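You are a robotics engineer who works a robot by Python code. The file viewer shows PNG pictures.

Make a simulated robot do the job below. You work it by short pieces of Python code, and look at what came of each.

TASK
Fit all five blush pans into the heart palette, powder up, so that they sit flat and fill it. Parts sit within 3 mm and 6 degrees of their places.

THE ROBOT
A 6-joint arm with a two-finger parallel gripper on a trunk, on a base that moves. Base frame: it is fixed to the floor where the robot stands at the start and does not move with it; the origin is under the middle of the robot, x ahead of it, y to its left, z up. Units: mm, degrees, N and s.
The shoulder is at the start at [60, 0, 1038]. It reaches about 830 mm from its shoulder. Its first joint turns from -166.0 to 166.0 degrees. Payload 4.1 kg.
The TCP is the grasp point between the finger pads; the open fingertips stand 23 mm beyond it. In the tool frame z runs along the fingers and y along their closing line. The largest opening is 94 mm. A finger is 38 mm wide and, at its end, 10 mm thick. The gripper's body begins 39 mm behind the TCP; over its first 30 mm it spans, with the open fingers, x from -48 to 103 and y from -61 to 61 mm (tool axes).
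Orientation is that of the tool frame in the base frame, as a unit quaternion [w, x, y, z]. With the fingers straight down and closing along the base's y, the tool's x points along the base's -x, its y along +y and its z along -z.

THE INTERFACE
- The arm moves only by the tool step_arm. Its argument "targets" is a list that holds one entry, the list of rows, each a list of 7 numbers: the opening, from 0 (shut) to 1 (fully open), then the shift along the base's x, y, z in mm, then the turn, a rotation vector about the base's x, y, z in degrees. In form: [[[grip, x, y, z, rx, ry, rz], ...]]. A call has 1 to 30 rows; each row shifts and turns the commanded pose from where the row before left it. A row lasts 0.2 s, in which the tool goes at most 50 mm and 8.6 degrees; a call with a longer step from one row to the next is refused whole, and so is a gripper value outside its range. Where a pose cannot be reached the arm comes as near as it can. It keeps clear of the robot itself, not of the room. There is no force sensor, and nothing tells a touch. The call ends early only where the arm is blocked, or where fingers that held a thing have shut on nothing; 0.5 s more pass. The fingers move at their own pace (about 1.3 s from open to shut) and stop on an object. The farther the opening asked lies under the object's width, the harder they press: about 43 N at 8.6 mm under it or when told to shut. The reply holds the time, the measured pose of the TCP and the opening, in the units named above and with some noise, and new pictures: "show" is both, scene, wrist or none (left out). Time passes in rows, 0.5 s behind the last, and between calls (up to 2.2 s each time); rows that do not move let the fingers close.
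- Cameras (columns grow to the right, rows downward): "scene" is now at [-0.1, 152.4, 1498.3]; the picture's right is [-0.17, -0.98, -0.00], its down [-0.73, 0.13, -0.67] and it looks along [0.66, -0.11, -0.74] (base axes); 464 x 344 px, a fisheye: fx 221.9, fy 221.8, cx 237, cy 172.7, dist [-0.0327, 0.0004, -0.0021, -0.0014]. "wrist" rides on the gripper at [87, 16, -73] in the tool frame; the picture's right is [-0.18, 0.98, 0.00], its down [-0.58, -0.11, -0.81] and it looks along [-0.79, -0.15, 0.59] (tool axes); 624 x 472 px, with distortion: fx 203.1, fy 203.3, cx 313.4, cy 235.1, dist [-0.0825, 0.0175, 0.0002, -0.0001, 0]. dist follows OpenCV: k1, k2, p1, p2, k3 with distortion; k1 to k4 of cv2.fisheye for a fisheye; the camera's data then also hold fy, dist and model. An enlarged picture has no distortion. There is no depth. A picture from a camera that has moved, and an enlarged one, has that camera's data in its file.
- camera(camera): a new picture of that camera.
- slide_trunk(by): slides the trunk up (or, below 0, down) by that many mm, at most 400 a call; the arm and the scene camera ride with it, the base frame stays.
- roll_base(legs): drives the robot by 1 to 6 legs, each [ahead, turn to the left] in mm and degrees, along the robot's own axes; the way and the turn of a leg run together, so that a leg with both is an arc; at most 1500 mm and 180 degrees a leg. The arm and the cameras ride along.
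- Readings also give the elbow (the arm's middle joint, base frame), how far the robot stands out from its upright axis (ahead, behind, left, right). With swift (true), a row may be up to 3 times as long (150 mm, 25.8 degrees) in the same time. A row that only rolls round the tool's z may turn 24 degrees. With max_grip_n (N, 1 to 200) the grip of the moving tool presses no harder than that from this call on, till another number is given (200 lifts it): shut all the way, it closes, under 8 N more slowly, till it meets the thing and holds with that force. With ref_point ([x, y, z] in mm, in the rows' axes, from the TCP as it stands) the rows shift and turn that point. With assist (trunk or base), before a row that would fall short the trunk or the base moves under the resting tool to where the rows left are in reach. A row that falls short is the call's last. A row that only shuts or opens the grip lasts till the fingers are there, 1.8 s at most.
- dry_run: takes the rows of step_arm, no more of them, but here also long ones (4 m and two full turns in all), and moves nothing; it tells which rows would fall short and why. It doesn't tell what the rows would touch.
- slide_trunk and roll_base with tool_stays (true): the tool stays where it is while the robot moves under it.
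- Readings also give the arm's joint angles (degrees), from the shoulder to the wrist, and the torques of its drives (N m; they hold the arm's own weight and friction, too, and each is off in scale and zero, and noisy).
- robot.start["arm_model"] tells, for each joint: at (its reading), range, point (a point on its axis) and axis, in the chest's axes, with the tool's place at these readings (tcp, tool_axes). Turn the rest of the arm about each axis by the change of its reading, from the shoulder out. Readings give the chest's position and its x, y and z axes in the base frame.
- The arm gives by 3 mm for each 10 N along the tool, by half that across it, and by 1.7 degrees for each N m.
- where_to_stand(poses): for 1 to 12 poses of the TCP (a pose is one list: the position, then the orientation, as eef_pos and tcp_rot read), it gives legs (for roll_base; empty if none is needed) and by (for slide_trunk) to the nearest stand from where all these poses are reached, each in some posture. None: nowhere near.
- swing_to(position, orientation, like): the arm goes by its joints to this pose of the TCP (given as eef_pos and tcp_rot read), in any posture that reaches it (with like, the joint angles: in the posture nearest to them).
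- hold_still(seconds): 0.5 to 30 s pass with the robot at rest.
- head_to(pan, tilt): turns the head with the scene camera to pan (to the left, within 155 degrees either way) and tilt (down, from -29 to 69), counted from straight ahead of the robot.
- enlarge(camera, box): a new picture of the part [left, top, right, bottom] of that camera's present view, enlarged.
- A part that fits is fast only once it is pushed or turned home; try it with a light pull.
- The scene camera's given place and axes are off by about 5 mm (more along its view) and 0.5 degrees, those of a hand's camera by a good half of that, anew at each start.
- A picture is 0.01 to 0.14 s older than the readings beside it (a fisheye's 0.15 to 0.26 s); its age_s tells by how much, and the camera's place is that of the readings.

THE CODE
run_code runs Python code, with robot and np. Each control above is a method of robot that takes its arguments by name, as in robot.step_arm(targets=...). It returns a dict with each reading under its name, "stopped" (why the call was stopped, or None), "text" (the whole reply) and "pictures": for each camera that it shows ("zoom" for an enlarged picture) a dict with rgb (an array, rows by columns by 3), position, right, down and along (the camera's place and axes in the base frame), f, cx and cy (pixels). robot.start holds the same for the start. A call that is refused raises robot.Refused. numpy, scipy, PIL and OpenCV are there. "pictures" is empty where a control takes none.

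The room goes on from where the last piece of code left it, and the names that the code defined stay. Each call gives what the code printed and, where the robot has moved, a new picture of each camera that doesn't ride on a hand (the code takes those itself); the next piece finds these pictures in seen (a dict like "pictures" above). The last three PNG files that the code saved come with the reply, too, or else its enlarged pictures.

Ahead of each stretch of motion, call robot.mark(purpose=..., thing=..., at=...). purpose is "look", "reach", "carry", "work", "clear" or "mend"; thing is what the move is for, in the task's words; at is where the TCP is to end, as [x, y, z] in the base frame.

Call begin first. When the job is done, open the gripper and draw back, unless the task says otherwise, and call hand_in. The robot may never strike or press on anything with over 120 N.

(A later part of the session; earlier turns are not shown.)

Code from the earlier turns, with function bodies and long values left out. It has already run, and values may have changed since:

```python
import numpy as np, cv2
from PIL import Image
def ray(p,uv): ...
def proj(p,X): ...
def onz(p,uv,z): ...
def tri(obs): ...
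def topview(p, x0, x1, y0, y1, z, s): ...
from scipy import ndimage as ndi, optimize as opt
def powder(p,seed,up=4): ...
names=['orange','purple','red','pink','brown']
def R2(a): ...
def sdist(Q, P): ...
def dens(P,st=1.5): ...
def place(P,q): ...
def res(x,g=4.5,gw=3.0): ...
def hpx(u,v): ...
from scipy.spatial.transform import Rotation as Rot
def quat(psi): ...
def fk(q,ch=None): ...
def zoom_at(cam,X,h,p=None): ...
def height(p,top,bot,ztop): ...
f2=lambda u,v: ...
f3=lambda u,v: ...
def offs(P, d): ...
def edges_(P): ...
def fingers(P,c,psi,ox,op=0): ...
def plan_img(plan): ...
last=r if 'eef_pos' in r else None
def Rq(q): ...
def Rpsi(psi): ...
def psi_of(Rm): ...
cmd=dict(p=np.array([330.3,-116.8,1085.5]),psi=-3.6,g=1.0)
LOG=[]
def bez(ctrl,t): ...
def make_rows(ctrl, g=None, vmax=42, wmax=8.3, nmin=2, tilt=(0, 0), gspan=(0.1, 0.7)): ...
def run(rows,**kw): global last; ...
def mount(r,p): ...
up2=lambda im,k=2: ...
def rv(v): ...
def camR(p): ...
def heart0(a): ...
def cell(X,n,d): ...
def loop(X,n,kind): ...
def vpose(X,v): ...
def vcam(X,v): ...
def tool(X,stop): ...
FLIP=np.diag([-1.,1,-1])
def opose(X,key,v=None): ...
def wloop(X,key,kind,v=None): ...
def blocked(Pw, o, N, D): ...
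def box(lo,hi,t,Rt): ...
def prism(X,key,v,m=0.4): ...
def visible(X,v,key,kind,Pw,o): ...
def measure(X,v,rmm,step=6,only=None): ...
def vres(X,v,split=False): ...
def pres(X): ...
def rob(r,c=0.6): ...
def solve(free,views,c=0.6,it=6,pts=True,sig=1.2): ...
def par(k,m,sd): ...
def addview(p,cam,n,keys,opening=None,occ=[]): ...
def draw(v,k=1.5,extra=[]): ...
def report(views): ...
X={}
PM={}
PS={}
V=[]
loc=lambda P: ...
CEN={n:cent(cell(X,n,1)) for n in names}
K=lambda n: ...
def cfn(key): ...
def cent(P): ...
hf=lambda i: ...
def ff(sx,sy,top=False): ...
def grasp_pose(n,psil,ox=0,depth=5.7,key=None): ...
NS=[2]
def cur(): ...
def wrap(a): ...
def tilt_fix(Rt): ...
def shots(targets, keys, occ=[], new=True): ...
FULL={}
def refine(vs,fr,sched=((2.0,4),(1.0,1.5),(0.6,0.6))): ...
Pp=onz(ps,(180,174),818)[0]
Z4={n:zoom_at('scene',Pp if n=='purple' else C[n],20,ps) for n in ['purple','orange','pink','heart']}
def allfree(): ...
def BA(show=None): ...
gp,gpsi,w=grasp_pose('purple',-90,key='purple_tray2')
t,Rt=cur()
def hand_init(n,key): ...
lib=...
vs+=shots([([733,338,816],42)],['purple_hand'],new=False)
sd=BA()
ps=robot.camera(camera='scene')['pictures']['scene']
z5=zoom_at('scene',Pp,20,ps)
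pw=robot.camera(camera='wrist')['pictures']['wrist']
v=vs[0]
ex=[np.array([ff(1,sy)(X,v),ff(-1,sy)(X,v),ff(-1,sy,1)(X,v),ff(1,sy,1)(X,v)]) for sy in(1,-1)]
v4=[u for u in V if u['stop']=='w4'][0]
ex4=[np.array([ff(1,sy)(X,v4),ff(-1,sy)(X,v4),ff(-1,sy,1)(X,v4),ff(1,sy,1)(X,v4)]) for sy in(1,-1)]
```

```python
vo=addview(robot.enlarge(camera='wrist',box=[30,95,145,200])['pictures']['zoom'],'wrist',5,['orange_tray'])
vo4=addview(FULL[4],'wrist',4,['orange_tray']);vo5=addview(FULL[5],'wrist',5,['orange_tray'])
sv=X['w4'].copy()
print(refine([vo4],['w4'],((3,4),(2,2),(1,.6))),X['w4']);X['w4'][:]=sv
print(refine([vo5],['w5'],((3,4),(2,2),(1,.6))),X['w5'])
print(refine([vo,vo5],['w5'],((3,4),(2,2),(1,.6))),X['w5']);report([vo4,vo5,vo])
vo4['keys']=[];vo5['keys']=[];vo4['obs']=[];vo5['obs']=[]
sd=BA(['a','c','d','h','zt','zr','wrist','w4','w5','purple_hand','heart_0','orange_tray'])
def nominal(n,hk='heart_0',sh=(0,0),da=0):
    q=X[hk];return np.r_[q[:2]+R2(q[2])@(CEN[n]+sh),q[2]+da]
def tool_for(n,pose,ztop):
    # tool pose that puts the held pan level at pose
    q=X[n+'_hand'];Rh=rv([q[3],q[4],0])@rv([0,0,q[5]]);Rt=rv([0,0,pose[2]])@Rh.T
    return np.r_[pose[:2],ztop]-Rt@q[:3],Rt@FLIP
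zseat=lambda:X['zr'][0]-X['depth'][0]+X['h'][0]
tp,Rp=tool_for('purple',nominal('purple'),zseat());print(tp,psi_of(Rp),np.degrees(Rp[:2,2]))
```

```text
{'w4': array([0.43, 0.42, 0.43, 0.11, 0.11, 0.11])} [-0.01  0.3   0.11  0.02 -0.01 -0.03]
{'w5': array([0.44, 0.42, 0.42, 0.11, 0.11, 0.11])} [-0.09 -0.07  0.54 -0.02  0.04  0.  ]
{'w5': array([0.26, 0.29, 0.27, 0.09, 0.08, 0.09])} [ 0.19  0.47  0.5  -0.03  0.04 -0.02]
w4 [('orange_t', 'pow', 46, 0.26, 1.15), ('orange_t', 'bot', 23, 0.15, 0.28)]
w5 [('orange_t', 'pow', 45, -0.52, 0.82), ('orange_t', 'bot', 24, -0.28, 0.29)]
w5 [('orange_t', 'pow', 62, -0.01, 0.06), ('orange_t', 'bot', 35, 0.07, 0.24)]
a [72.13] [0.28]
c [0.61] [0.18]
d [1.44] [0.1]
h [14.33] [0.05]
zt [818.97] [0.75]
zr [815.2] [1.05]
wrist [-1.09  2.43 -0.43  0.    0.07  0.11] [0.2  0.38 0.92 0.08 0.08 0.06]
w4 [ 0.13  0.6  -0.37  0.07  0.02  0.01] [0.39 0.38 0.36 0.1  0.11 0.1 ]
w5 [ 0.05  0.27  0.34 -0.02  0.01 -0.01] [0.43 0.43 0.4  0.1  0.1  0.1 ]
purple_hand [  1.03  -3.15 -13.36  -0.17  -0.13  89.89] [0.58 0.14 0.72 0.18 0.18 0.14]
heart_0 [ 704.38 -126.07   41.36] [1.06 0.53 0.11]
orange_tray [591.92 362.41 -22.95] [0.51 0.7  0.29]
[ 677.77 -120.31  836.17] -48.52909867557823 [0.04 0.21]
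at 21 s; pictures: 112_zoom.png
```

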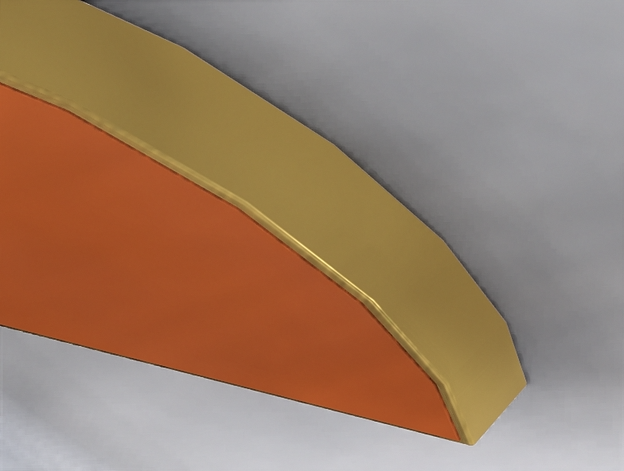

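```python
cmd['tilt']=np.array([-0.38,-0.10])
def Rof(psi,tl): return Rot.from_rotvec([tl[1],-tl[0],0],degrees=True)*Rpsi(psi)
def path(ctrl,g=None,vmax=42,wmax=8.3,nmin=2,tilt=None,gat=0.1,slow_end=0):
    t=np.linspace(0,1,800);B=bez([[*cmd['p'],cmd['psi']]]+list(ctrl),t)
    d=np.diff(B,axis=0);c=np.maximum(np.linalg.norm(d[:,:3],axis=1)/vmax,np.abs(d[:,3])/wmax)+1e-9
    L=np.r_[0,np.cumsum(c)];n=nmin
    while True:
        k=np.arange(n);w=np.minimum(1,(np.minimum(k+1,n-k)-0.4)/2.6)
        if w.sum()>=L[-1]:break
        n+=1
    u=np.r_[0,np.cumsum(w)]/w.sum()
    Pp=np.stack([np.interp(u*L[-1],L,B[:,i]) for i in range(4)],1)
    tl=cmd['tilt'] if tilt is None else np.array(tilt,float);g0=cmd['g'];g=g0 if g is None else g
    return [dict(p=Pp[i,:3],psi=Pp[i,3],tilt=cmd['tilt']+(tl-cmd['tilt'])*u[i],g=g if u[i]>=gat else g0) for i in range(1,n+1)]
def torows(st):
    rows=[];a=cmd
    for b in st:
        rows.append([float(b['g']),*map(float,b['p']-a['p']),*map(float,(Rof(b['psi'],b['tilt'])*Rof(a['psi'],a['tilt']).inv()).as_rotvec(degrees=True))]);a=b
    return rows
def go(st,**kw):
    global last
    rows=torows(st);r=robot.step_arm(targets=[rows],**kw);cmd.update(st[-1])
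    last=r;Rm=Rq(r['tcp_rot']);LOG.append((dict(cmd),{k:v for k,v in r.items() if k!='pictures'}))
    print('n',len(rows),'cmd',cmd['p'],round(cmd['psi'],2),cmd['tilt'],'meas',r['eef_pos'],round(psi_of(Rm),2),'tilt',np.degrees(Rm.as_matrix()[:2,2]),'open',r['opening'],'stopped',r['stopped'],'\n  q',r['joint angles'],'tq',r['joint torques'],'chest',r['chest position'],'t',r['clock'])
    return r
def show_tool():
    t,Rt=cur();print('TOOL',t,round(psi_of(Rt),2),np.degrees(Rt[:2,2]),'off',t-cmd['p'],round(wrap(psi_of(Rt)-cmd['psi']),2),np.degrees(Rt[:2,2])-cmd['tilt'],'delta',X['w%d'%NS[0]])
tgt=tp+[-1.5,0,15];ps_=psi_of(Rp);p0=cmd['p']
st=path([[*(p0+[-3,-2,60]),cmd['psi']],[*(p0+[-15,-30,75]),cmd['psi']],[*(tgt+[0,20,50]),ps_],[*(tgt+[0,0,45]),ps_],[*tgt,ps_]],tilt=(-0.1,0.2))
print(robot.dry_run(targets=[torows(st)])['text']);print(np.array([a['p'] for a in st]))
robot.mark(purpose='carry',thing='purple blush pan',at=[float(v) for v in tp+[0,0,2.5]])
r=go(st)
t,Rt=cur();pn=np.r_[nominal('purple')[:2],828]
vs=shots([(pn,95),(pn,50)],['purple_hand','heart_0'])
Image.fromarray(np.hstack([draw(v,1.4) for v in vs])).save('a.png')
```

```text
every row is in reach
[[ 733.63  329.37  844.74]
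 [ 730.66  319.5   866.29]
 [ 724.39  284.99  883.65]
 [ 718.67  246.61  891.22]
 [ 713.34  207.64  895.32]
 [ 708.28  168.47  897.6 ]
 [ 703.42  129.23  898.69]
 [ 698.72   89.96  898.84]
 [ 694.16   50.67  898.14]
 [ 689.73   11.4   896.52]
 [ 685.45  -27.82  893.68]
 [ 681.34  -66.85  888.77]
 [ 677.59 -104.62  878.13]
 [ 676.3  -119.65  860.26]
 [ 676.27 -120.31  851.17]]
n 15 cmd [ 676.27 -120.31  851.17] -48.53 [-0.1  0.2] meas [679.2, -121.7, 847.9] -48.52 tilt [ 0.06 -0.15] open 38.5 stopped None 
  q [16.6, 57.9, 0.0, 66.2, -0.4, 56.5, 28.6] tq [-0.86, -18.23, -0.46, -6.32, -0.05, 0.04, 0.15] chest [72.3, 84.5, 1041.3] t 24.3
stop 6 tool [ 678.66 -120.73  847.82] -48.47 [ 0.03 -0.07] off [ 2.4  -0.42 -3.36] 0.06
at 24 s; pictures: scene, a.png
```

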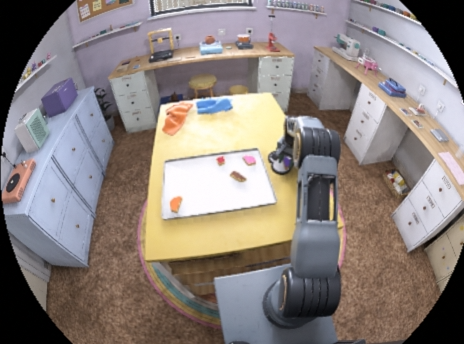

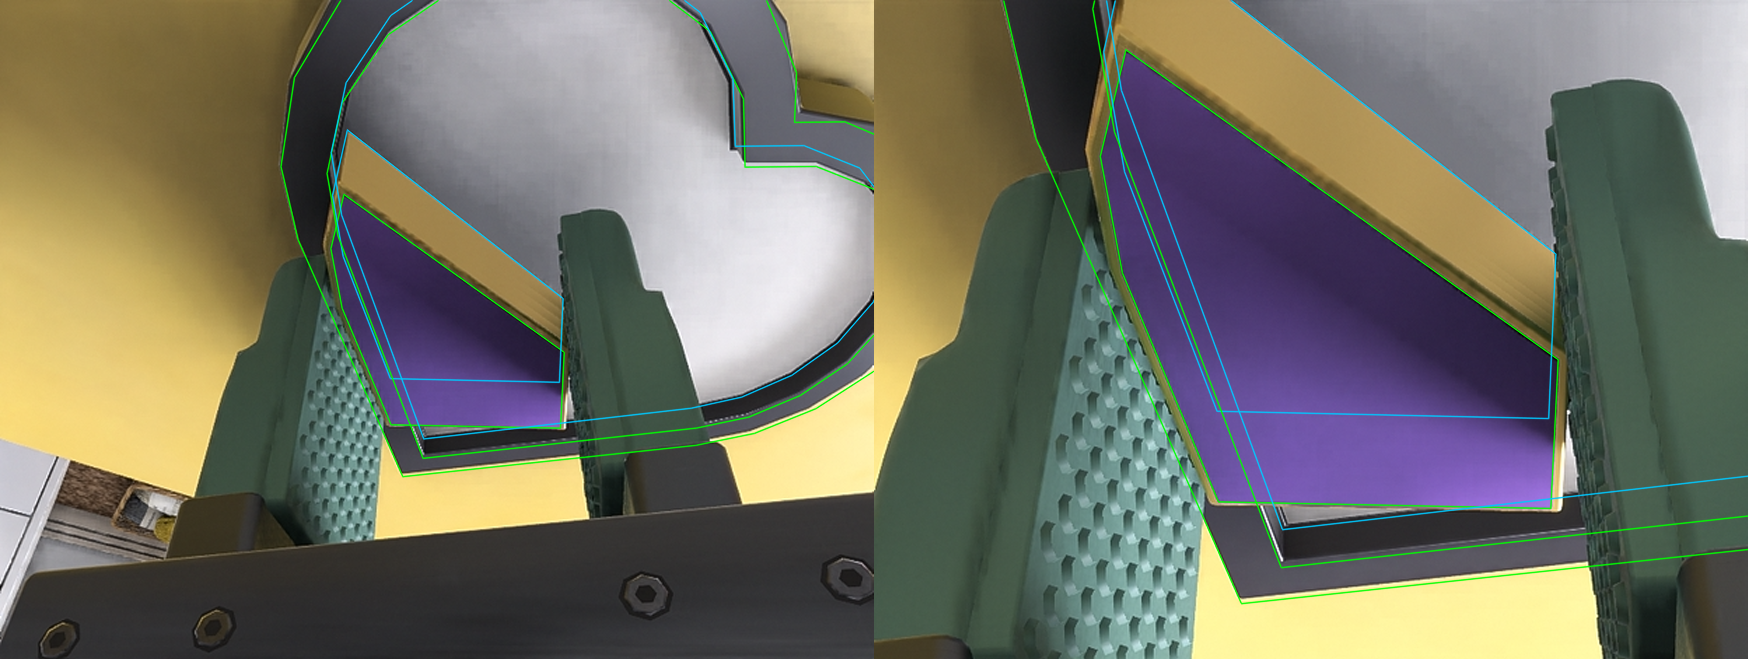

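```python
Lh=wloop(X,'heart_0','in')
vs+=shots([(Lh[10],36),(Lh[14],70),(Lh[4],55),(Lh[7],55)],['purple_hand','heart_0'],new=False)
Image.fromarray(np.vstack([np.hstack([up2(v['p']['rgb'],1.4) for v in vs[2:4]]),np.hstack([up2(v['p']['rgb'],1.4) for v in vs[4:6]])])).save('a.png')
```

```text
stop 6 tool [ 678.66 -120.73  847.82] -48.47 [ 0.03 -0.07] off [ 2.4  -0.42 -3.36] 0.06
at 24 s; pictures: a.png
```

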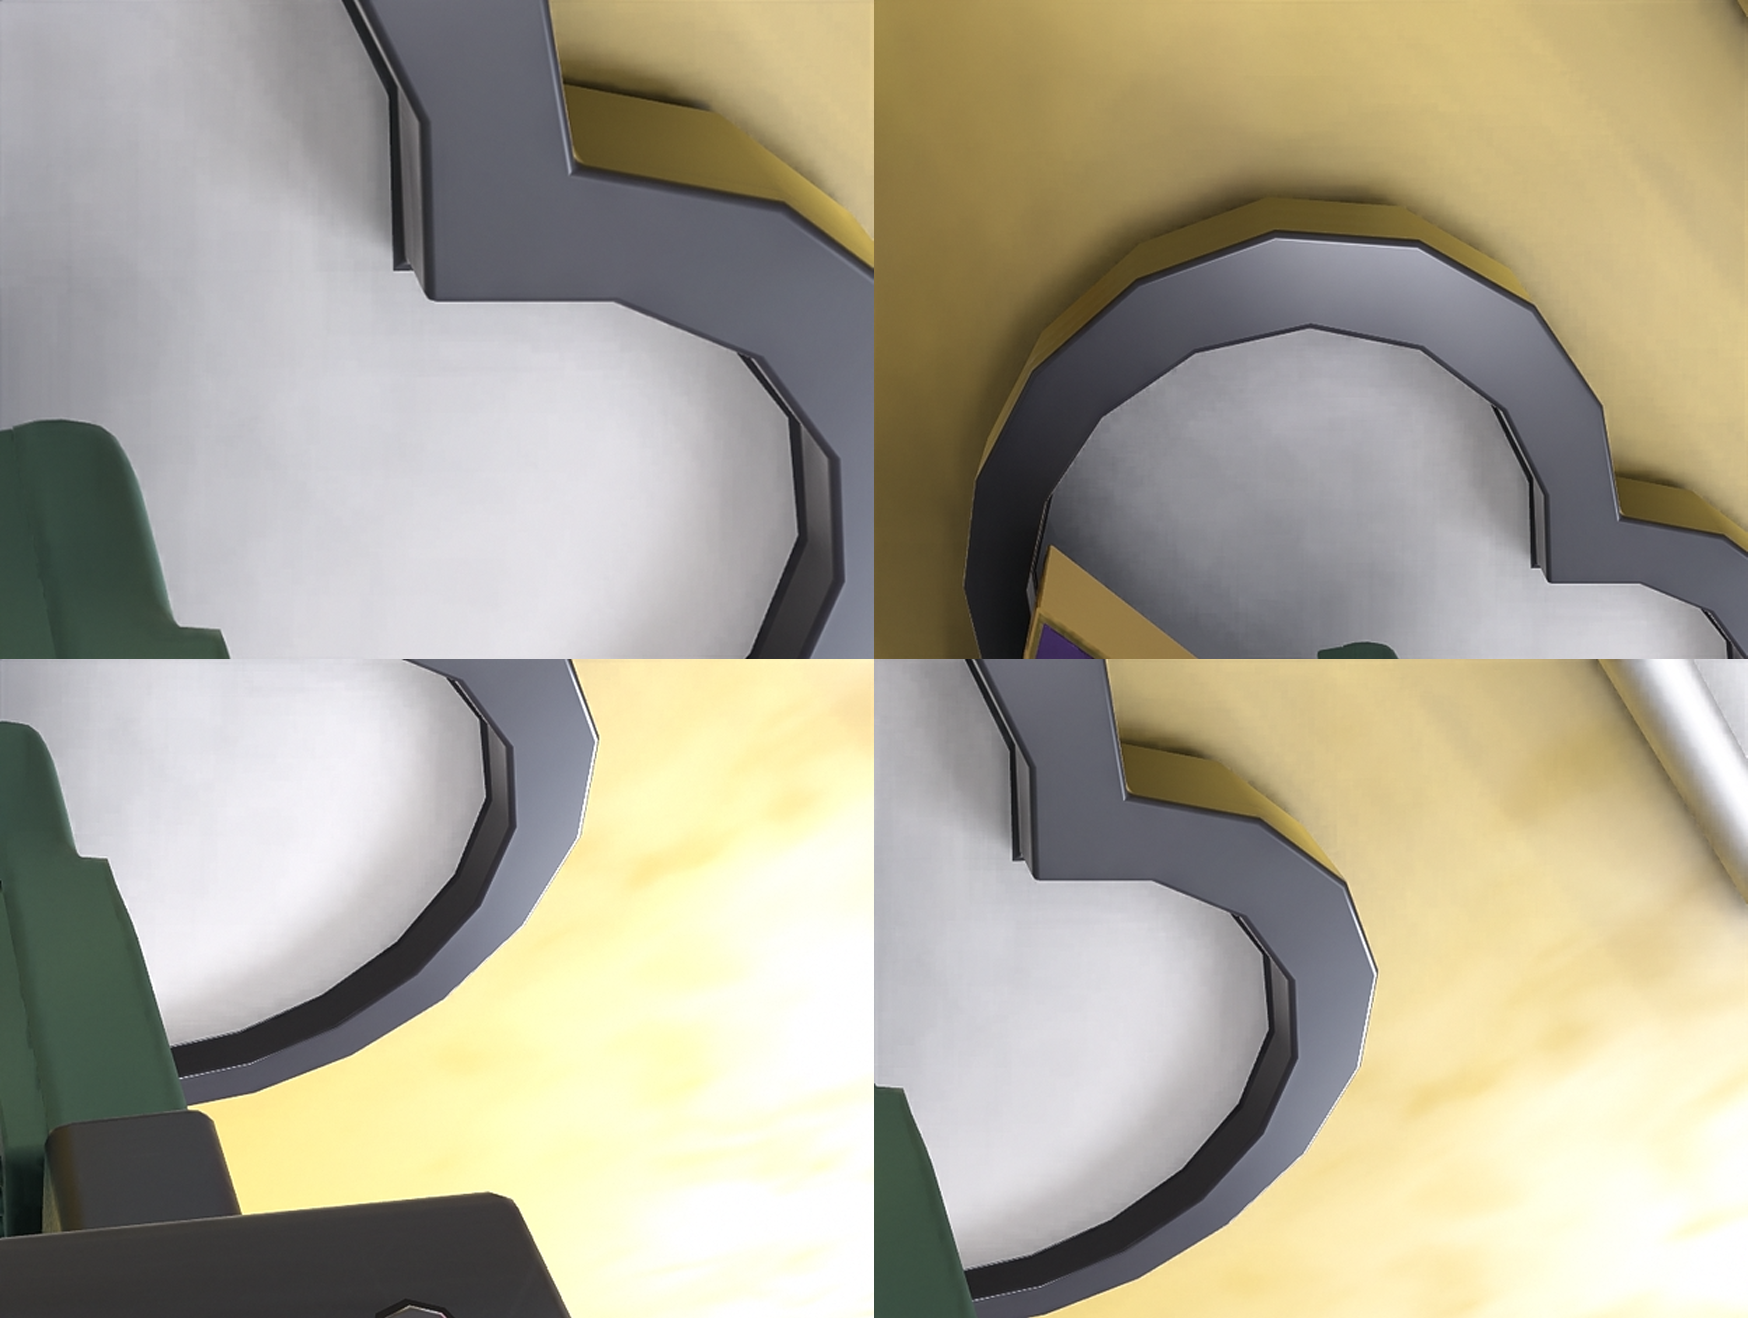

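```python
lib=lib.replace("P=offs(heart0(X['a'][0]),X['c'][0]+(X['wall'][0] if kind=='out' else 0));","P=offs(heart0(X['a'][0]),X['cf'][0] if kind=='floor' else X['c'][0]+(X['wall'][0] if kind=='out' else 0))+(X['ov'].reshape(-1,2) if kind=='out' else 0);")
lib=lib.replace("if kind=='out' and face>-0.03 and (v['cam']=='scene' or face<0.2): continue","if kind=='out' and face>-0.05: continue").replace("if kind=='in' and -0.3<face<0.03: continue","if kind=='in' and face<0.15: continue")
exec(lib)
par('cf',[-0.3],1);par('ov',np.zeros(40),1.0);PS['wall'][:]=0.1;PM['wall'][:]=7.7
X['depth'][0]=6
refine(vs,['w6','purple_hand','cf','depth','zr','heart_0'])
for rmm in (1.3,0.8):
    for v in V:
        if 'heart_0' in v['keys']: measure(X,v,rmm)
    sd=BA(['a'])
for k in X:
    print(k,X[k],sd.get(k) if k!='ov' else '')
report(vs);show_tool()
def held(n):
    to,Ro=opose(X,n+'_hand',dict(wstop='w%d'%NS[0]));return to,np.degrees(np.arctan2(Ro[1,0],Ro[0,0])),np.degrees(Ro[:2,2])
print(held('purple'),nominal('purple'),zseat())
Image.fromarray(np.vstack([np.hstack([draw(v,1.4) for v in [vs[0],vs[2]]]),np.hstack([draw(v,1.4) for v in [vs[3],vs[5]]])])).save('a.png')
```

```text
a [72.] [0.17]
a [72.01] [0.17]
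a [72.01] [0.17]
c [0.69] [0.11]
d [1.39] [0.07]
rim [1.2] None
wall [7.74] [0.09]
depth [5.83] [0.15]
h [14.32] [0.05]
zr [814.59] [0.82]
zt [818.79] [0.72]
dz [0.] [0.5]
bias [-0.43  0.44] [0.09 0.13]
wrist [-1.03  2.48 -0.33  0.03  0.05  0.11] [0.18 0.36 0.85 0.07 0.07 0.06]
scene [-1.99 -0.48 -2.92 -0.22 -0.07  0.36] [1.78 1.61 1.52 0.11 0.11 0.08]
rb [4.2  1.47] [0.38 0.17]
rp [77.35 -5.71] [0.17 0.14]
bo [90.03 -6.68] [0.29 0.21]
ok [119.14  14.45] [0.44 0.27]
op [174.98  -2.35] [0.2  0.08]
kp [-142.07  -14.46] [0.11 0.13]
heart_0 [ 704.58 -126.05   41.29] [0.58 0.5  0.1 ]
orange_tray [592.03 362.32 -22.97] [0.47 0.69 0.28]
purple_tray [759.55 240.08  13.28] [0.38 0.59 0.15]
red_tray [776.28 148.14 190.33] [0.41 0.56 0.21]
pink_tray [ 747.9    25.76 -116.35] [0.5  0.56 0.6 ]
brown_tray [668.94  98.49 212.42] [0.42 0.55 0.38]
w0 [ 0.01  0.18  0.   -0.02  0.01  0.05] [0.55 0.54 0.52 0.07 0.07 0.06]
w1 [-0.41  0.53  0.07  0.05  0.06  0.03] [0.73 0.79 0.49 0.07 0.08 0.07]
w2 [ 0.51 -0.75  0.34 -0.02 -0.04  0.06] [0.39 0.37 0.35 0.08 0.09 0.08]
s0 [-0.05  0.05 -0.   -0.   -0.    0.02] [0.5  0.56 0.5  0.06 0.06 0.06]
s1 [ 5.75 -0.91 -0.04  0.03  0.14 -0.21] [0.86 1.28 0.54 0.08 0.07 0.07]
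s2 [-0.25  0.05  0.18  0.   -0.01  0.01] [0.5  0.55 0.5  0.06 0.06 0.06]
fing [ 18.33  22.8    0.98 -22.  ] [0.15 0.34 0.26 3.  ]
dop [-0.23  0.25] [0.22 0.21]
w3 [-0.82 -0.43 -0.57 -0.01  0.03  0.  ] [0.36 0.35 0.33 0.1  0.1  0.09]
purple_tray2 [733.63 328.5   13.38] [0.37 0.64 0.16]
s3 [ 0.07 -0.03 -0.11  0.01 -0.01  0.01] [0.5  0.55 0.5  0.06 0.06 0.06]
w4 [ 0.09  0.61 -0.44  0.08  0.02  0.01] [0.38 0.38 0.35 0.1  0.11 0.1 ]
w5 [ 0.1   0.26  0.21 -0.04  0.01 -0.01] [0.42 0.42 0.39 0.1  0.09 0.1 ]
purple_hand [  1.1   -3.2  -13.47  -0.16  -0.06  89.87] [0.54 0.13 0.69 0.16 0.16 0.13]
w6 [ 0.2  -0.02  0.37 -0.   -0.02 -0.04] [0.5  0.41 0.46 0.07 0.08 0.09]
cf [-0.22] [0.08]
ov [-0.43 -0.19 -0.11 -0.04  0.02  0.03 -0.11 -0.13 -0.36 -0.68 -0.16 -0.81  0.13 -0.88  0.31  0.11  0.18  0.15  0.    0.    0.86  0.28 -0.6   1.32
  0.54  0.34  0.14  0.17  0.    0.    0.    0.    0.    0.   -0.61  0.33 -0.43 -0.28 -0.21  0.01] 
w6 [('purple_h', 'pow', 89, -0.11, 0.16), ('purple_h', 'bot', 32, -0.0, 0.08), ('heart_0', 'in', 28, -0.0, 0.16), ('heart_0', 'out', 61, -0.16, 0.22), ('heart_0', 'floor', 25, -0.22, 0.24)]
w6 [('purple_h', 'pow', 106, 0.0, 0.08), ('purple_h', 'bot', 26, -0.07, 0.09), ('heart_0', 'out', 50, 0.12, 0.13), ('heart_0', 'floor', 8, -0.16, 0.21)]
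w6 [('heart_0', 'in', 16, -0.24, 0.25), ('heart_0', 'out', 7, -0.04, 0.61), ('heart_0', 'floor', 23, -0.1, 0.21)]
w6 [('purple_h', 'pow', 5, 0.03, 0.09), ('purple_h', 'bot', 15, 0.03, 0.05), ('heart_0', 'in', 56, 0.02, 0.22), ('heart_0', 'out', 30, -0.01, 0.18), ('heart_0', 'floor', 10, -0.05, 0.23)]
w6 [('heart_0', 'in', 2, -1.57, 1.57), ('heart_0', 'out', 38, 0.01, 0.81), ('heart_0', 'floor', 29, 0.0, 0.07)]
w6 [('heart_0', 'in', 16, 0.12, 0.16), ('heart_0', 'out', 47, 0.2, 0.76), ('heart_0', 'floor', 38, 0.06, 0.1)]
TOOL [ 678.84 -120.78  848.2 ] -48.51 [ 0.05 -0.07] off [ 2.57 -0.47 -2.97] 0.02 [ 0.15 -0.27] delta [ 0.2  -0.02  0.37 -0.   -0.02 -0.04]
(array([ 677.19, -123.74,  834.73]), np.float64(41.35530942204176), array([0.03, 0.23])) [ 676.31 -123.06   41.29] 823.0791983786495
at 24 s; pictures: a.png
```

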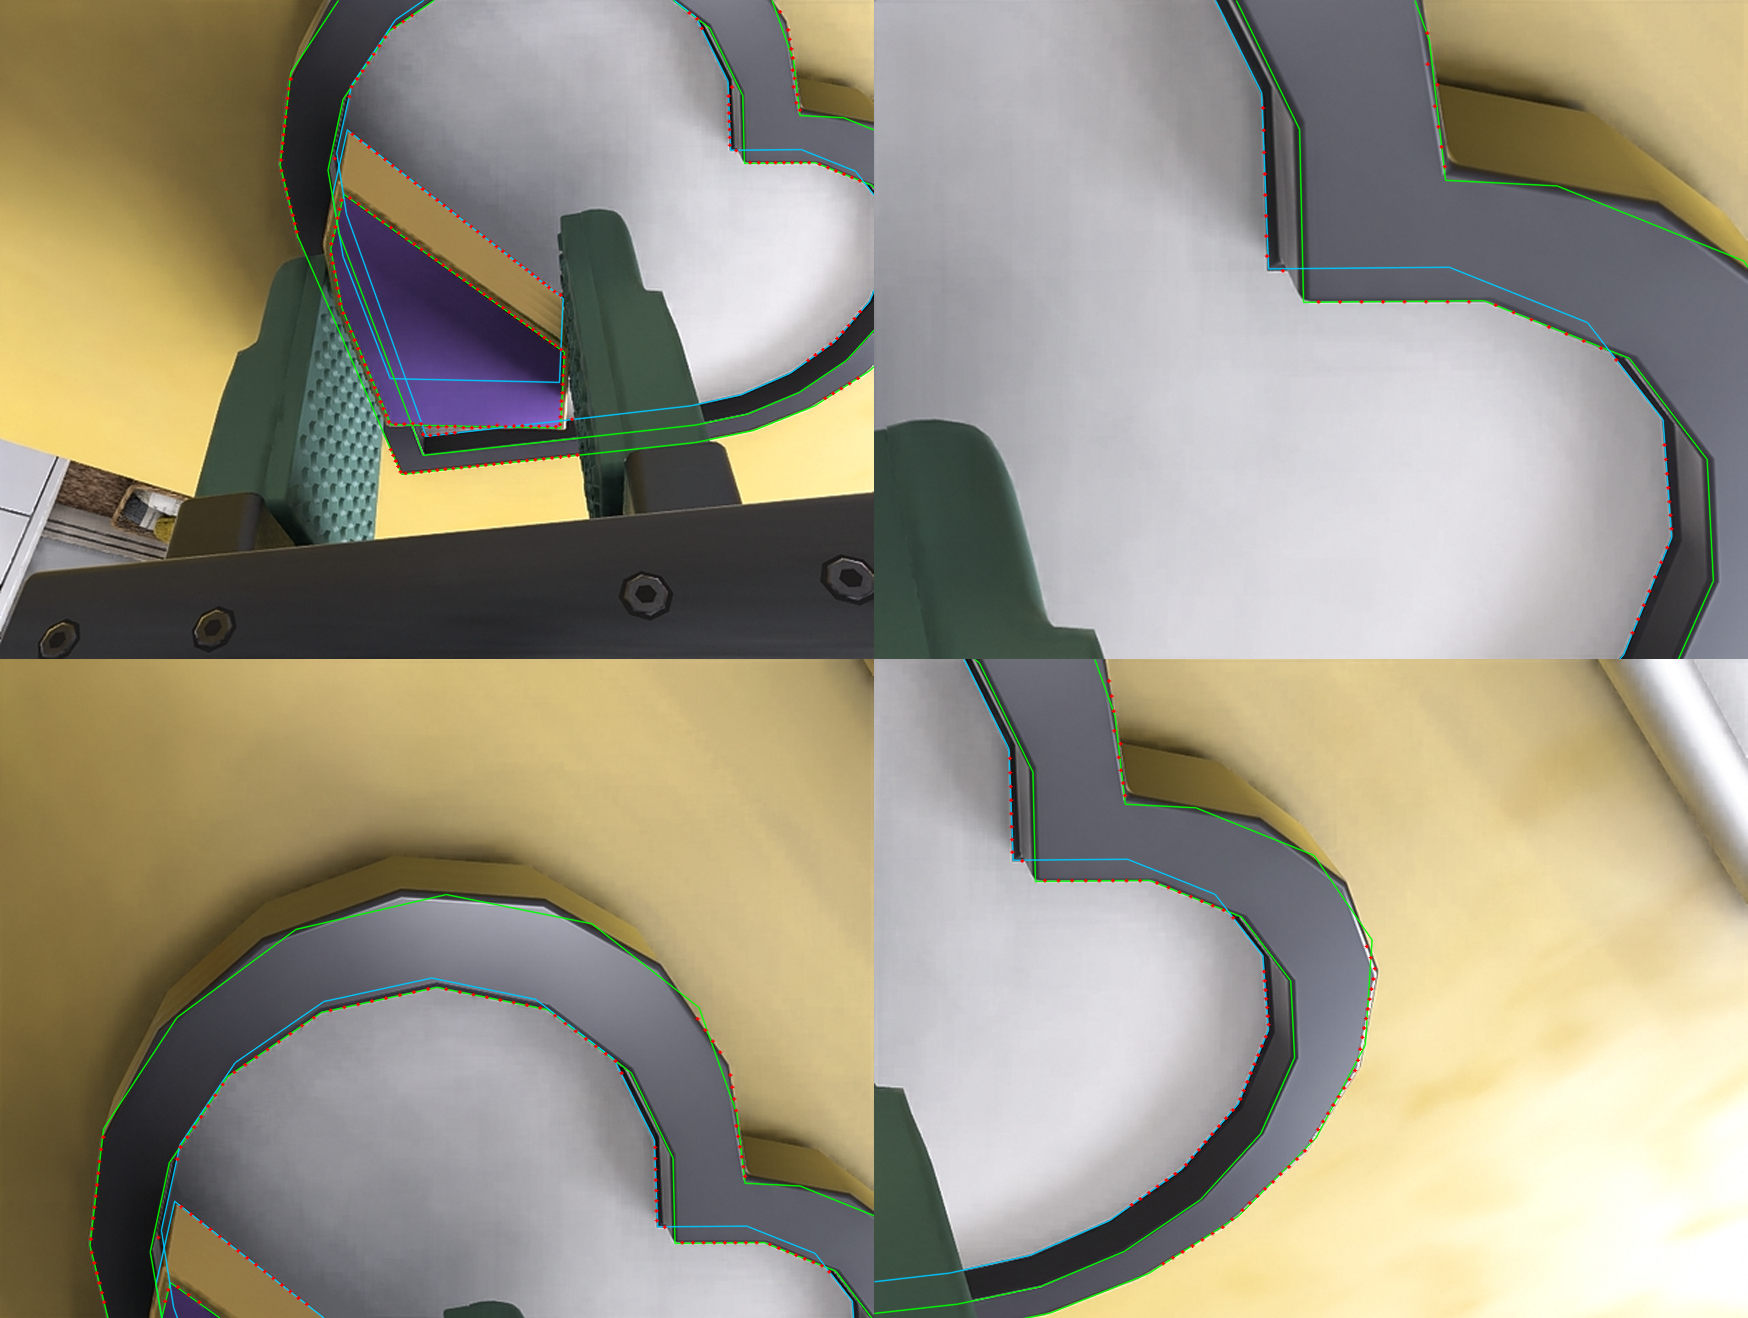

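```python
lib=lib.replace("P=offs(heart0(X['a'][0]),X['cf'][0] if kind=='floor' else X['c'][0]+(X['wall'][0] if kind=='out' else 0))+(X['ov'].reshape(-1,2) if kind=='out' else 0);","P=heartg(X['a'][0],X['cf'][0] if kind=='floor' else X['c'][0]+(X['wall'][0] if kind=='out' else 0));")
lib+='''
def heartg(a,g):
    Rr=a/2+g;t=np.linspace(-np.pi/2,np.pi/4+np.arcsin(a/2/Rr/2**.5),10);A=np.stack([a+Rr*np.cos(t),a/2+Rr*np.sin(t)],1)
    return np.vstack([[-g,-g],A,A[-2::-1,::-1]])-a/2
'''
exec(lib);del X['ov'];PS['wall'][:]=1;X['wall'][:]=8;PM['wall'][:]=8
for rmm in (1.2,0.8):
    for v in V:
        if 'heart_0' in v['keys']: measure(X,v,rmm)
    sd=BA(['a','c','cf','d','wall','depth','h','zr','zt','heart_0','w6','purple_hand'] if rmm<1 else ['a'])
report(vs)
def outline(n,pose): return loop(X,n,'top')[:,:2]@R2(pose[2]).T+pose[:2]
def gaps(n,pose,others={},hk='heart_0'):
    P=outline(n,pose);D=dens(P,0.5);o={'wall':-sdist(D,wloop(X,hk,'in')[:,:2]).max()}
    for m,q in others.items():
        P2=outline(m,q);o[m]=min(sdist(D,P2).min(),sdist(P2,P).min())
    return {k:round(float(v),2) for k,v in o.items()}
def layout(fixed={},gw=1.2,g=1.8,hk='heart_0',ww=1):
    fr=[n for n in names if n not in fixed];Hh=wloop(X,hk,'in')[:,:2]
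    SDn={n:dens(loop(X,n,'top')[:,:2],5) for n in names}
    def f(x):
        q={**fixed,**dict(zip(fr,x.reshape(-1,3)))};r=[];O={n:outline(n,q[n]) for n in names}
        for n in fr:
            D=place(SDn[n],q[n]);r.append(ww*np.maximum(0,sdist(D,Hh)+gw)**2)
            for m in names:
                if m!=n:r.append(np.maximum(0,g-sdist(D,O[m]))**2)
        return np.concatenate(r)
    o=opt.least_squares(f,np.array([nominal(n,hk) for n in fr]).ravel(),max_nfev=60);return {**fixed,**dict(zip(fr,o.x.reshape(-1,3)))}
def rel(n,pose,hk='heart_0'):
    d=np.array(pose)-nominal(n,hk);return np.r_[d[:2]@R2(X[hk][2]),wrap(d[2])]
LY=layout()
for n in names: print(n,rel(n,LY[n]),gaps(n,LY[n],{m:LY[m] for m in names if m!=n}))
to,ya,tl=held('purple');print(rel('purple',[*to[:2],ya]),to[2]-zseat())
```

```text
a [72.1] [0.15]
a [72.11] [0.15]
c [0.48] [0.07]
cf [-0.28] [0.06]
d [1.42] [0.07]
wall [8.27] [0.06]
depth [5.56] [0.07]
h [14.32] [0.05]
zr [814.45] [0.81]
zt [818.87] [0.72]
heart_0 [ 704.57 -125.99   41.25] [0.58 0.5  0.1 ]
w6 [ 0.21 -0.14  0.37  0.05 -0.06 -0.03] [0.5  0.41 0.45 0.07 0.07 0.09]
purple_hand [  1.11  -3.18 -13.42  -0.15  -0.06  89.88] [0.54 0.13 0.69 0.16 0.16 0.12]
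w6 [('purple_h', 'pow', 89, -0.12, 0.16), ('purple_h', 'bot', 32, 0.0, 0.08), ('heart_0', 'in', 27, 0.15, 0.17), ('heart_0', 'out', 58, -0.11, 0.21), ('heart_0', 'floor', 25, -0.17, 0.22)]
w6 [('purple_h', 'pow', 106, 0.01, 0.08), ('purple_h', 'bot', 26, -0.05, 0.09), ('heart_0', 'out', 50, 0.11, 0.19), ('heart_0', 'floor', 9, -0.48, 0.55)]
w6 [('heart_0', 'in', 16, -0.22, 0.22), ('heart_0', 'out', 6, -0.02, 0.19), ('heart_0', 'floor', 24, -0.03, 0.07)]
w6 [('purple_h', 'pow', 5, 0.04, 0.09), ('purple_h', 'bot', 15, 0.04, 0.05), ('heart_0', 'in', 56, -0.03, 0.12), ('heart_0', 'out', 24, 0.28, 0.37), ('heart_0', 'floor', 9, -0.08, 0.09)]
w6 [('heart_0', 'in', 2, -1.06, 1.2), ('heart_0', 'out', 41, -0.01, 0.42), ('heart_0', 'floor', 29, 0.06, 0.06)]
w6 [('heart_0', 'in', 16, 0.13, 0.14), ('heart_0', 'out', 51, 0.03, 0.4), ('heart_0', 'floor', 38, 0.08, 0.11)]
orange [ 0.42  0.15 -0.01] {'wall': 0.21, 'purple': 1.13, 'red': 1.32, 'pink': 0.92, 'brown': 1.03}
purple [-0.35  0.09  0.17] {'wall': 0.27, 'orange': 1.13, 'red': 0.99, 'pink': 1.03, 'brown': 1.84}
red [-0.47 -0.47 -0.  ] {'wall': 0.24, 'orange': 1.32, 'purple': 0.99, 'pink': 26.42, 'brown': 1.07}
pink [0.03 0.55 0.21] {'wall': 0.15, 'orange': 0.92, 'purple': 1.03, 'red': 26.42, 'brown': 26.88}
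brown [ 0.15 -0.44 -0.01] {'wall': 0.23, 'orange': 1.03, 'purple': 1.84, 'red': 1.07, 'pink': 26.88}
[ 0.22 -1.24  0.12] 11.534071738462444
at 24 s; pictures: none, as the robot has not moved
```

```python
def L2(uv,hk='heart_0'): return np.r_[R2(X[hk][2])@np.array(uv[:2],float),uv[2] if len(uv)>2 else 0]
def state(n,hk='heart_0',others={}):
    to,ya,tl=held(n);t,Rt=cur();q=np.r_[to[:2],ya]
    print('HELD',n,'rel',rel(n,q,hk),'above seat',round(to[2]-zseat(),2),'tilt',tl,'tips over rim',round(t[2]-X['fing'][1]-X['zr'][0],2),gaps(n,q,others,hk),'hand',X[n+'_hand'])
    return rel(n,q,hk),to[2]-zseat()
def steps(lst,hk='heart_0'):
    # offsets [u,v,z,(dpsi)] from the present commanded pose, in the palette's axes
    return [dict(p=cmd['p']+L2(a,hk),psi=cmd['psi']+(a[3] if len(a)>3 else 0),tilt=cmd['tilt'],g=cmd['g']) for a in lst]
state('purple')
r=go(steps([[.5,1.0,-1.5],[.7,1.35,-4],[.7,1.35,-6.5],[.6,1.35,-8.5],[0,1.35,-9.6],[-.6,1.35,-10]]))
def pal_shots(n,keys,hk='heart_0'):
    Lh=wloop(X,hk,'in');pn=np.r_[nominal(n,hk)[:2],max(zseat(),last['eef_pos'][2]-18)]
    return shots([(pn,95),(pn,55),(Lh[14],62),(Lh[6],62)],keys)
vs=pal_shots('purple',['purple_hand','heart_0'])
refine(vs,['w7','purple_hand']);report(vs);show_tool();state('purple')
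Image.fromarray(np.hstack([draw(v,1.4) for v in vs[:2]])).save('a.png')
```

```text
HELD purple rel [ 0.22 -1.24  0.12] above seat 11.53 tilt [-0.02  0.16] tips over rim 10.92 {'wall': 0.89} hand [  1.11  -3.18 -13.42  -0.15  -0.06  89.88]
n 6 cmd [ 674.93 -119.69  841.17] -48.53 [-0.1  0.2] meas [678.5, -119.5, 840.0] -48.57 tilt [ 0.21 -0.09] open 38.5 stopped None 
  q [16.6, 58.2, 0.0, 67.3, -0.3, 55.0, 28.6] tq [1.29, -17.64, -0.5, -5.41, -0.24, 0.36, 0.05] chest [72.4, 84.6, 1041.3] t 26.5
stop 7 tool [ 677.03 -119.78  839.67] -48.47 [ 0.16 -0.03] off [ 2.1  -0.09 -1.5 ] 0.06
w7 [('purple_h', 'pow', 89, -0.01, 0.09), ('purple_h', 'bot', 31, 0.11, 0.11), ('heart_0', 'in', 34, 0.13, 0.23), ('heart_0', 'out', 27, 0.12, 0.27), ('heart_0', 'floor', 40, -0.19, 0.21)]
w7 [('purple_h', 'pow', 106, -0.01, 0.06), ('purple_h', 'bot', 26, -0.08, 0.1), ('heart_0', 'out', 9, -0.08, 0.14), ('heart_0', 'floor', 36, 0.01, 0.09)]
w7 [('purple_h', 'pow', 8, 0.14, 0.14), ('purple_h', 'bot', 17, 0.02, 0.04), ('heart_0', 'in', 52, -0.13, 0.19), ('heart_0', 'out', 20, 0.22, 0.26), ('heart_0', 'floor', 9, -0.17, 0.17)]
w7 [('heart_0', 'in', 16, 0.06, 0.17), ('heart_0', 'out', 48, 0.09, 0.37), ('heart_0', 'floor', 37, 0.13, 0.16)]
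TOOL [ 677.22 -119.56  839.88] -48.77 [ 0.27 -0.05] off [ 2.29  0.13 -1.29] -0.24 [ 0.37 -0.25] delta [ 0.45  0.47  0.11 -0.01 -0.1  -0.29]
HELD purple rel [-0.17  0.8  -0.17] above seat 3.25 tilt [-0.15  0.13] tips over rim 2.63 {'wall': 0.15} hand [  1.12  -3.16 -13.41  -0.15   0.02  89.85]
at 26 s; pictures: scene, a.png
```

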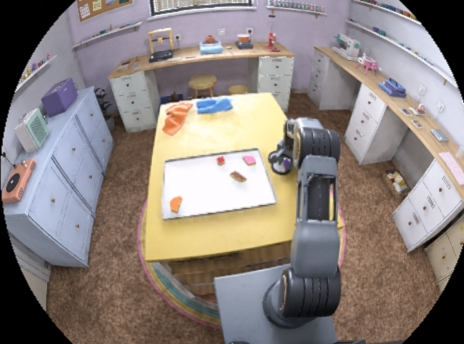

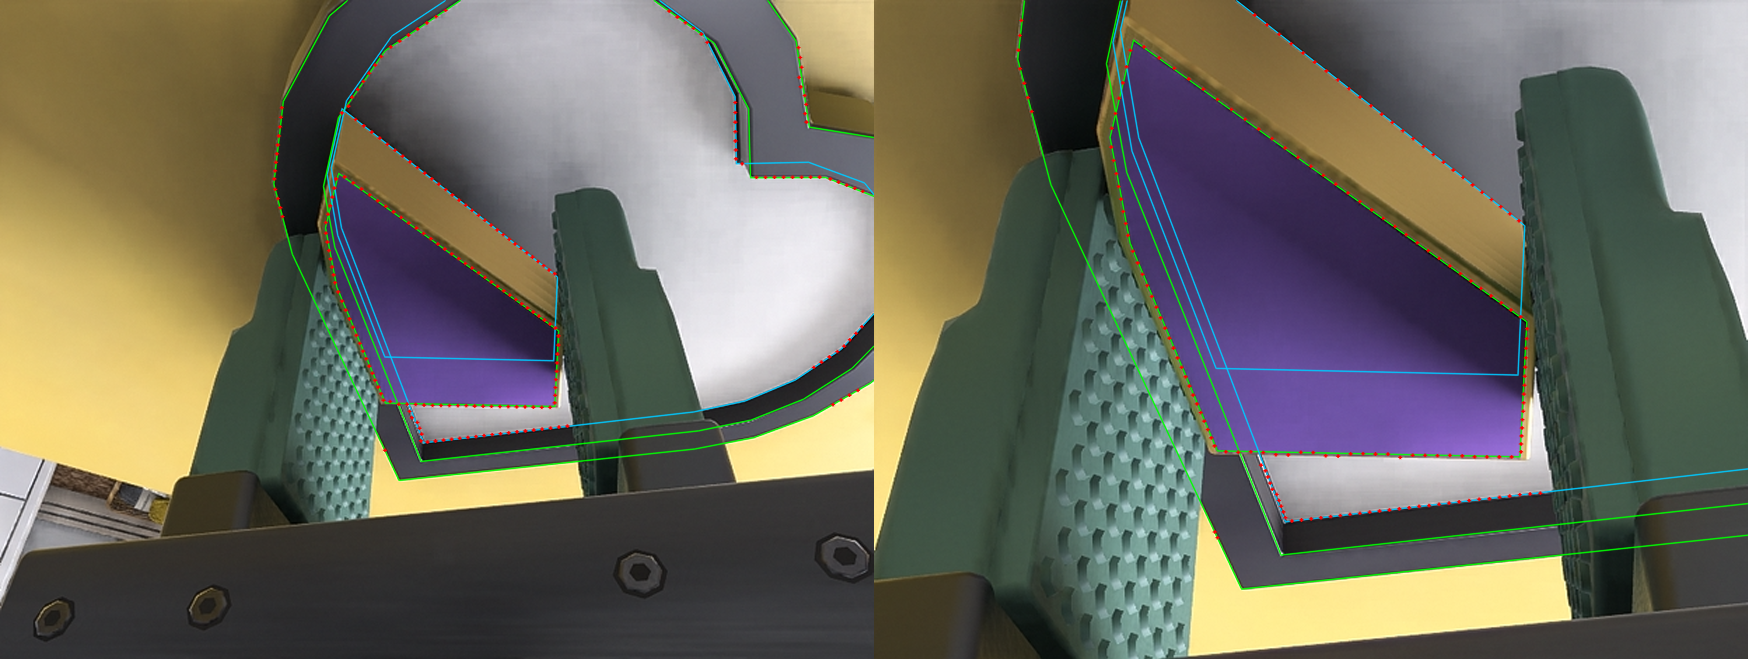

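```python
def new_heart(vs=[]):
    global HK
    k='heart_%d'%(int(HK.split('_')[1])+1);par(k,X[HK],[3,3,3])
    for v in vs:
        v['keys']=[k if a==HK else a for a in v['keys']];v['obs']=[(k if o[0]==HK else o[0],*o[1:]) for o in v.get('obs',[])]
    HK=k;return k
HK='heart_0';new_heart(vs);refine(vs,['w7',HK,'purple_hand']);print(X['heart_0'],X[HK],X['w7']);state('purple',HK)
r=go(steps([[0,-.5,-1.0],[0,-.9,-2.0]],HK))
new_heart();vs=pal_shots('purple',['purple_hand',HK],HK)
refine(vs,['w8',HK,'purple_hand']);report(vs);show_tool();state('purple',HK);print(X[HK])
Image.fromarray(np.hstack([draw(v,1.4) for v in vs[:2]])).save('a.png')
```

```text
[ 704.57 -125.99   41.25] [ 704.54 -126.1    41.6 ] [ 0.    0.    0.11 -0.02 -0.09 -0.  ]
HELD purple rel [-0.17  0.83 -0.22] above seat 3.27 tilt [-0.14  0.14] tips over rim 2.65 {'wall': 0.15} hand [  1.11  -3.16 -13.42  -0.15   0.02  89.85]
n 2 cmd [ 675.52 -120.36  839.17] -48.53 [-0.1  0.2] meas [678.0, -118.6, 838.9] -48.67 tilt [-0.15 -0.06] open 38.5 stopped None 
  q [16.6, 58.6, 0.0, 66.7, -0.3, 55.4, 28.6] tq [0.11, -17.95, -0.51, -5.53, -0.25, 0.25, 0.08] chest [72.4, 84.6, 1041.3] t 27.2
stop 8 tool [ 677.05 -121.29  837.4 ] -48.65 [-0.11  0.16] off [ 1.52 -0.92 -1.77] -0.12
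w8 [('purple_h', 'pow', 89, -0.03, 0.08), ('purple_h', 'bot', 31, 0.06, 0.06), ('heart_2', 'in', 31, 0.15, 0.17), ('heart_2', 'out', 24, 0.23, 0.25), ('heart_2', 'floor', 42, -0.06, 0.12)]
w8 [('purple_h', 'pow', 106, 0.01, 0.06), ('purple_h', 'bot', 25, -0.03, 0.06), ('heart_2', 'out', 9, 0.07, 0.21), ('heart_2', 'floor', 37, -0.1, 0.19)]
w8 [('purple_h', 'pow', 8, 0.08, 0.11), ('purple_h', 'bot', 16, -0.02, 0.05), ('heart_2', 'in', 52, -0.07, 0.16), ('heart_2', 'out', 19, 0.15, 0.24), ('heart_2', 'floor', 9, -0.16, 0.16)]
w8 [('heart_2', 'in', 16, 0.02, 0.16), ('heart_2', 'out', 46, -0.01, 0.36), ('heart_2', 'floor', 37, 0.1, 0.13)]
TOOL [ 677.12 -121.35  838.11] -48.65 [-0.07  0.06] off [ 1.59 -0.99 -1.06] -0.12 [ 0.03 -0.14] delta [ 0.01  0.05  0.55 -0.09 -0.04  0.  ]
HELD purple rel [-0.28  0.52 -0.29] above seat 1.45 tilt [0.19 0.02] tips over rim 0.86 {'wall': 0.27} hand [  1.13  -3.19 -13.45  -0.15   0.02  89.85]
[ 704.29 -127.38   41.5 ]
at 27 s; pictures: scene, a.png
```

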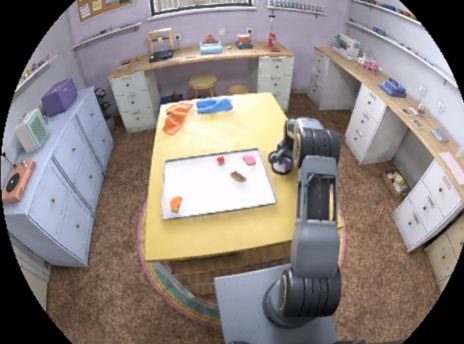

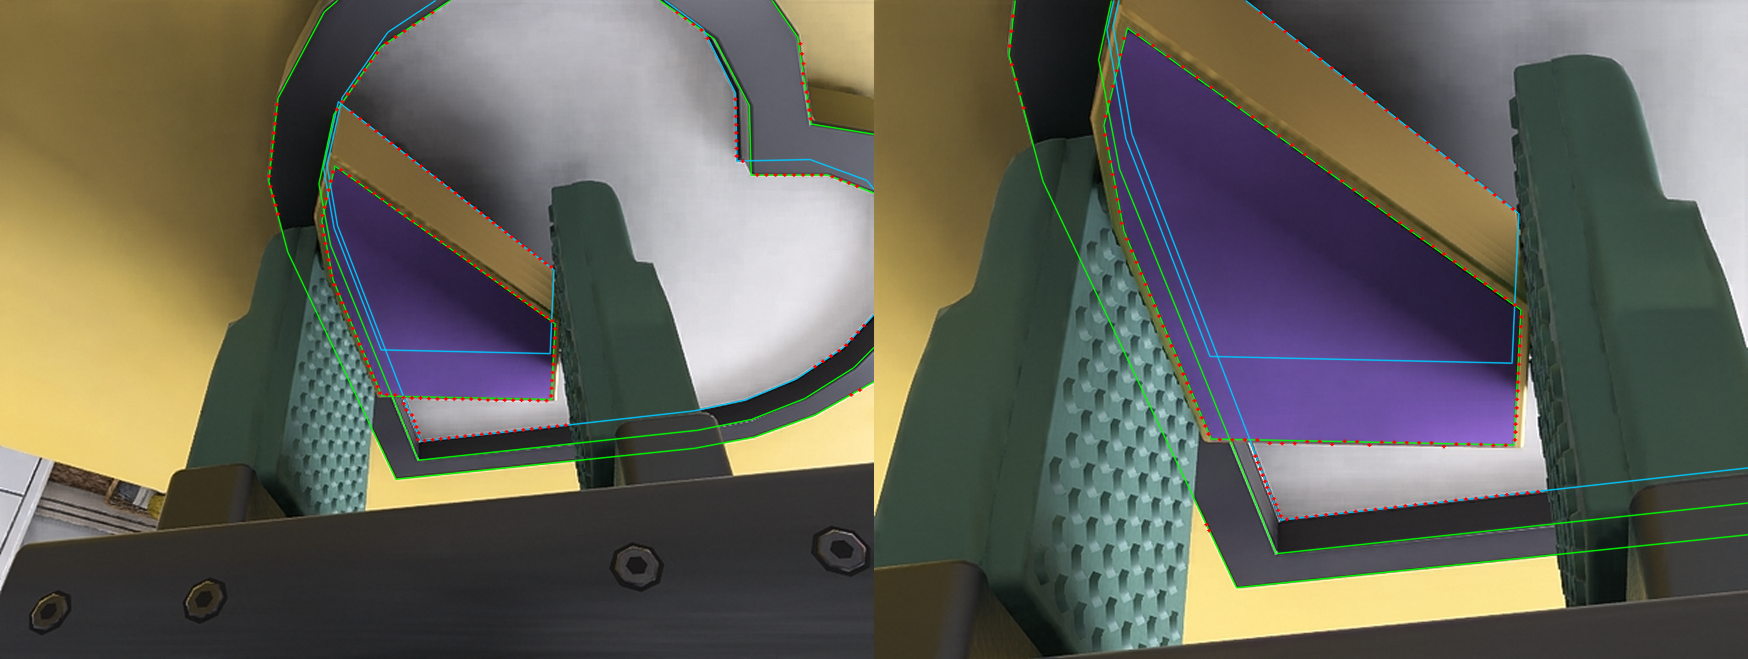

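```python
def scene_check(keys):
    ps=robot.camera(camera='scene')['pictures']['scene'];out=[]
    for k in keys:
        out.append(addview(zoom_at('scene',opose(X,k)[0],20,ps),'scene',NS[0],[k]))
    refine(out,['s%d'%NS[0]]);report(out);print(X['s%d'%NS[0]]);return out
sv=scene_check(['pink_tray','red_tray','brown_tray','orange_tray'])
to,ya,_=held('purple');pq=np.r_[to[:2],ya]
for ox in(-2,-3,-4):
    q=nominal('pink',HK);t,w,F=fingers(outline('pink',q),q[:2],q[2]+29.1,ox,5);P=outline('pink',q);ey=R2(q[2]+29.1)@[0,1];ex=R2(q[2]+29.1)@[-1,0]
    print(ox,w,[round(sdist(dens(f,.5),outline('purple',pq)).min(),2) for f in F],((P-t)@ex).round(1),((P-t)@ey).round(1))
```

```text
s8 [('pink_tra', 'pow', 40, -0.08, 0.19)]
s8 [('red_tray', 'pow', 32, -0.11, 0.11)]
s8 [('brown_tr', 'pow', 45, 0.26, 0.26)]
s8 [('orange_t', 'pow', 58, -0.11, 0.18)]
[-0.07  0.08  0.05  0.   -0.01  0.02]
-2 52.6204028648301 [np.float64(7.07), np.float64(-0.64)] [-18.7 -22.5 -22.3 -17.9  -9.8   1.1  13.4  25.6  17.7] [-26.3 -15.2  -2.7   8.9  18.3  24.3  26.3  24.  -26.3]
-3 52.6204028648301 [np.float64(8.04), np.float64(0.2)] [-17.7 -21.5 -21.3 -16.9  -8.8   2.1  14.4  26.6  18.7] [-26.3 -15.2  -2.7   8.9  18.3  24.3  26.3  24.  -26.3]
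-4 52.6204028648301 [np.float64(9.01), np.float64(1.2)] [-16.7 -20.5 -20.3 -15.9  -7.8   3.1  15.4  27.6  19.7] [-26.3 -15.2  -2.7   8.9  18.3  24.3  26.3  24.  -26.3]
at 27 s; pictures: 140_zoom.png, 141_zoom.png, 142_zoom.png
```

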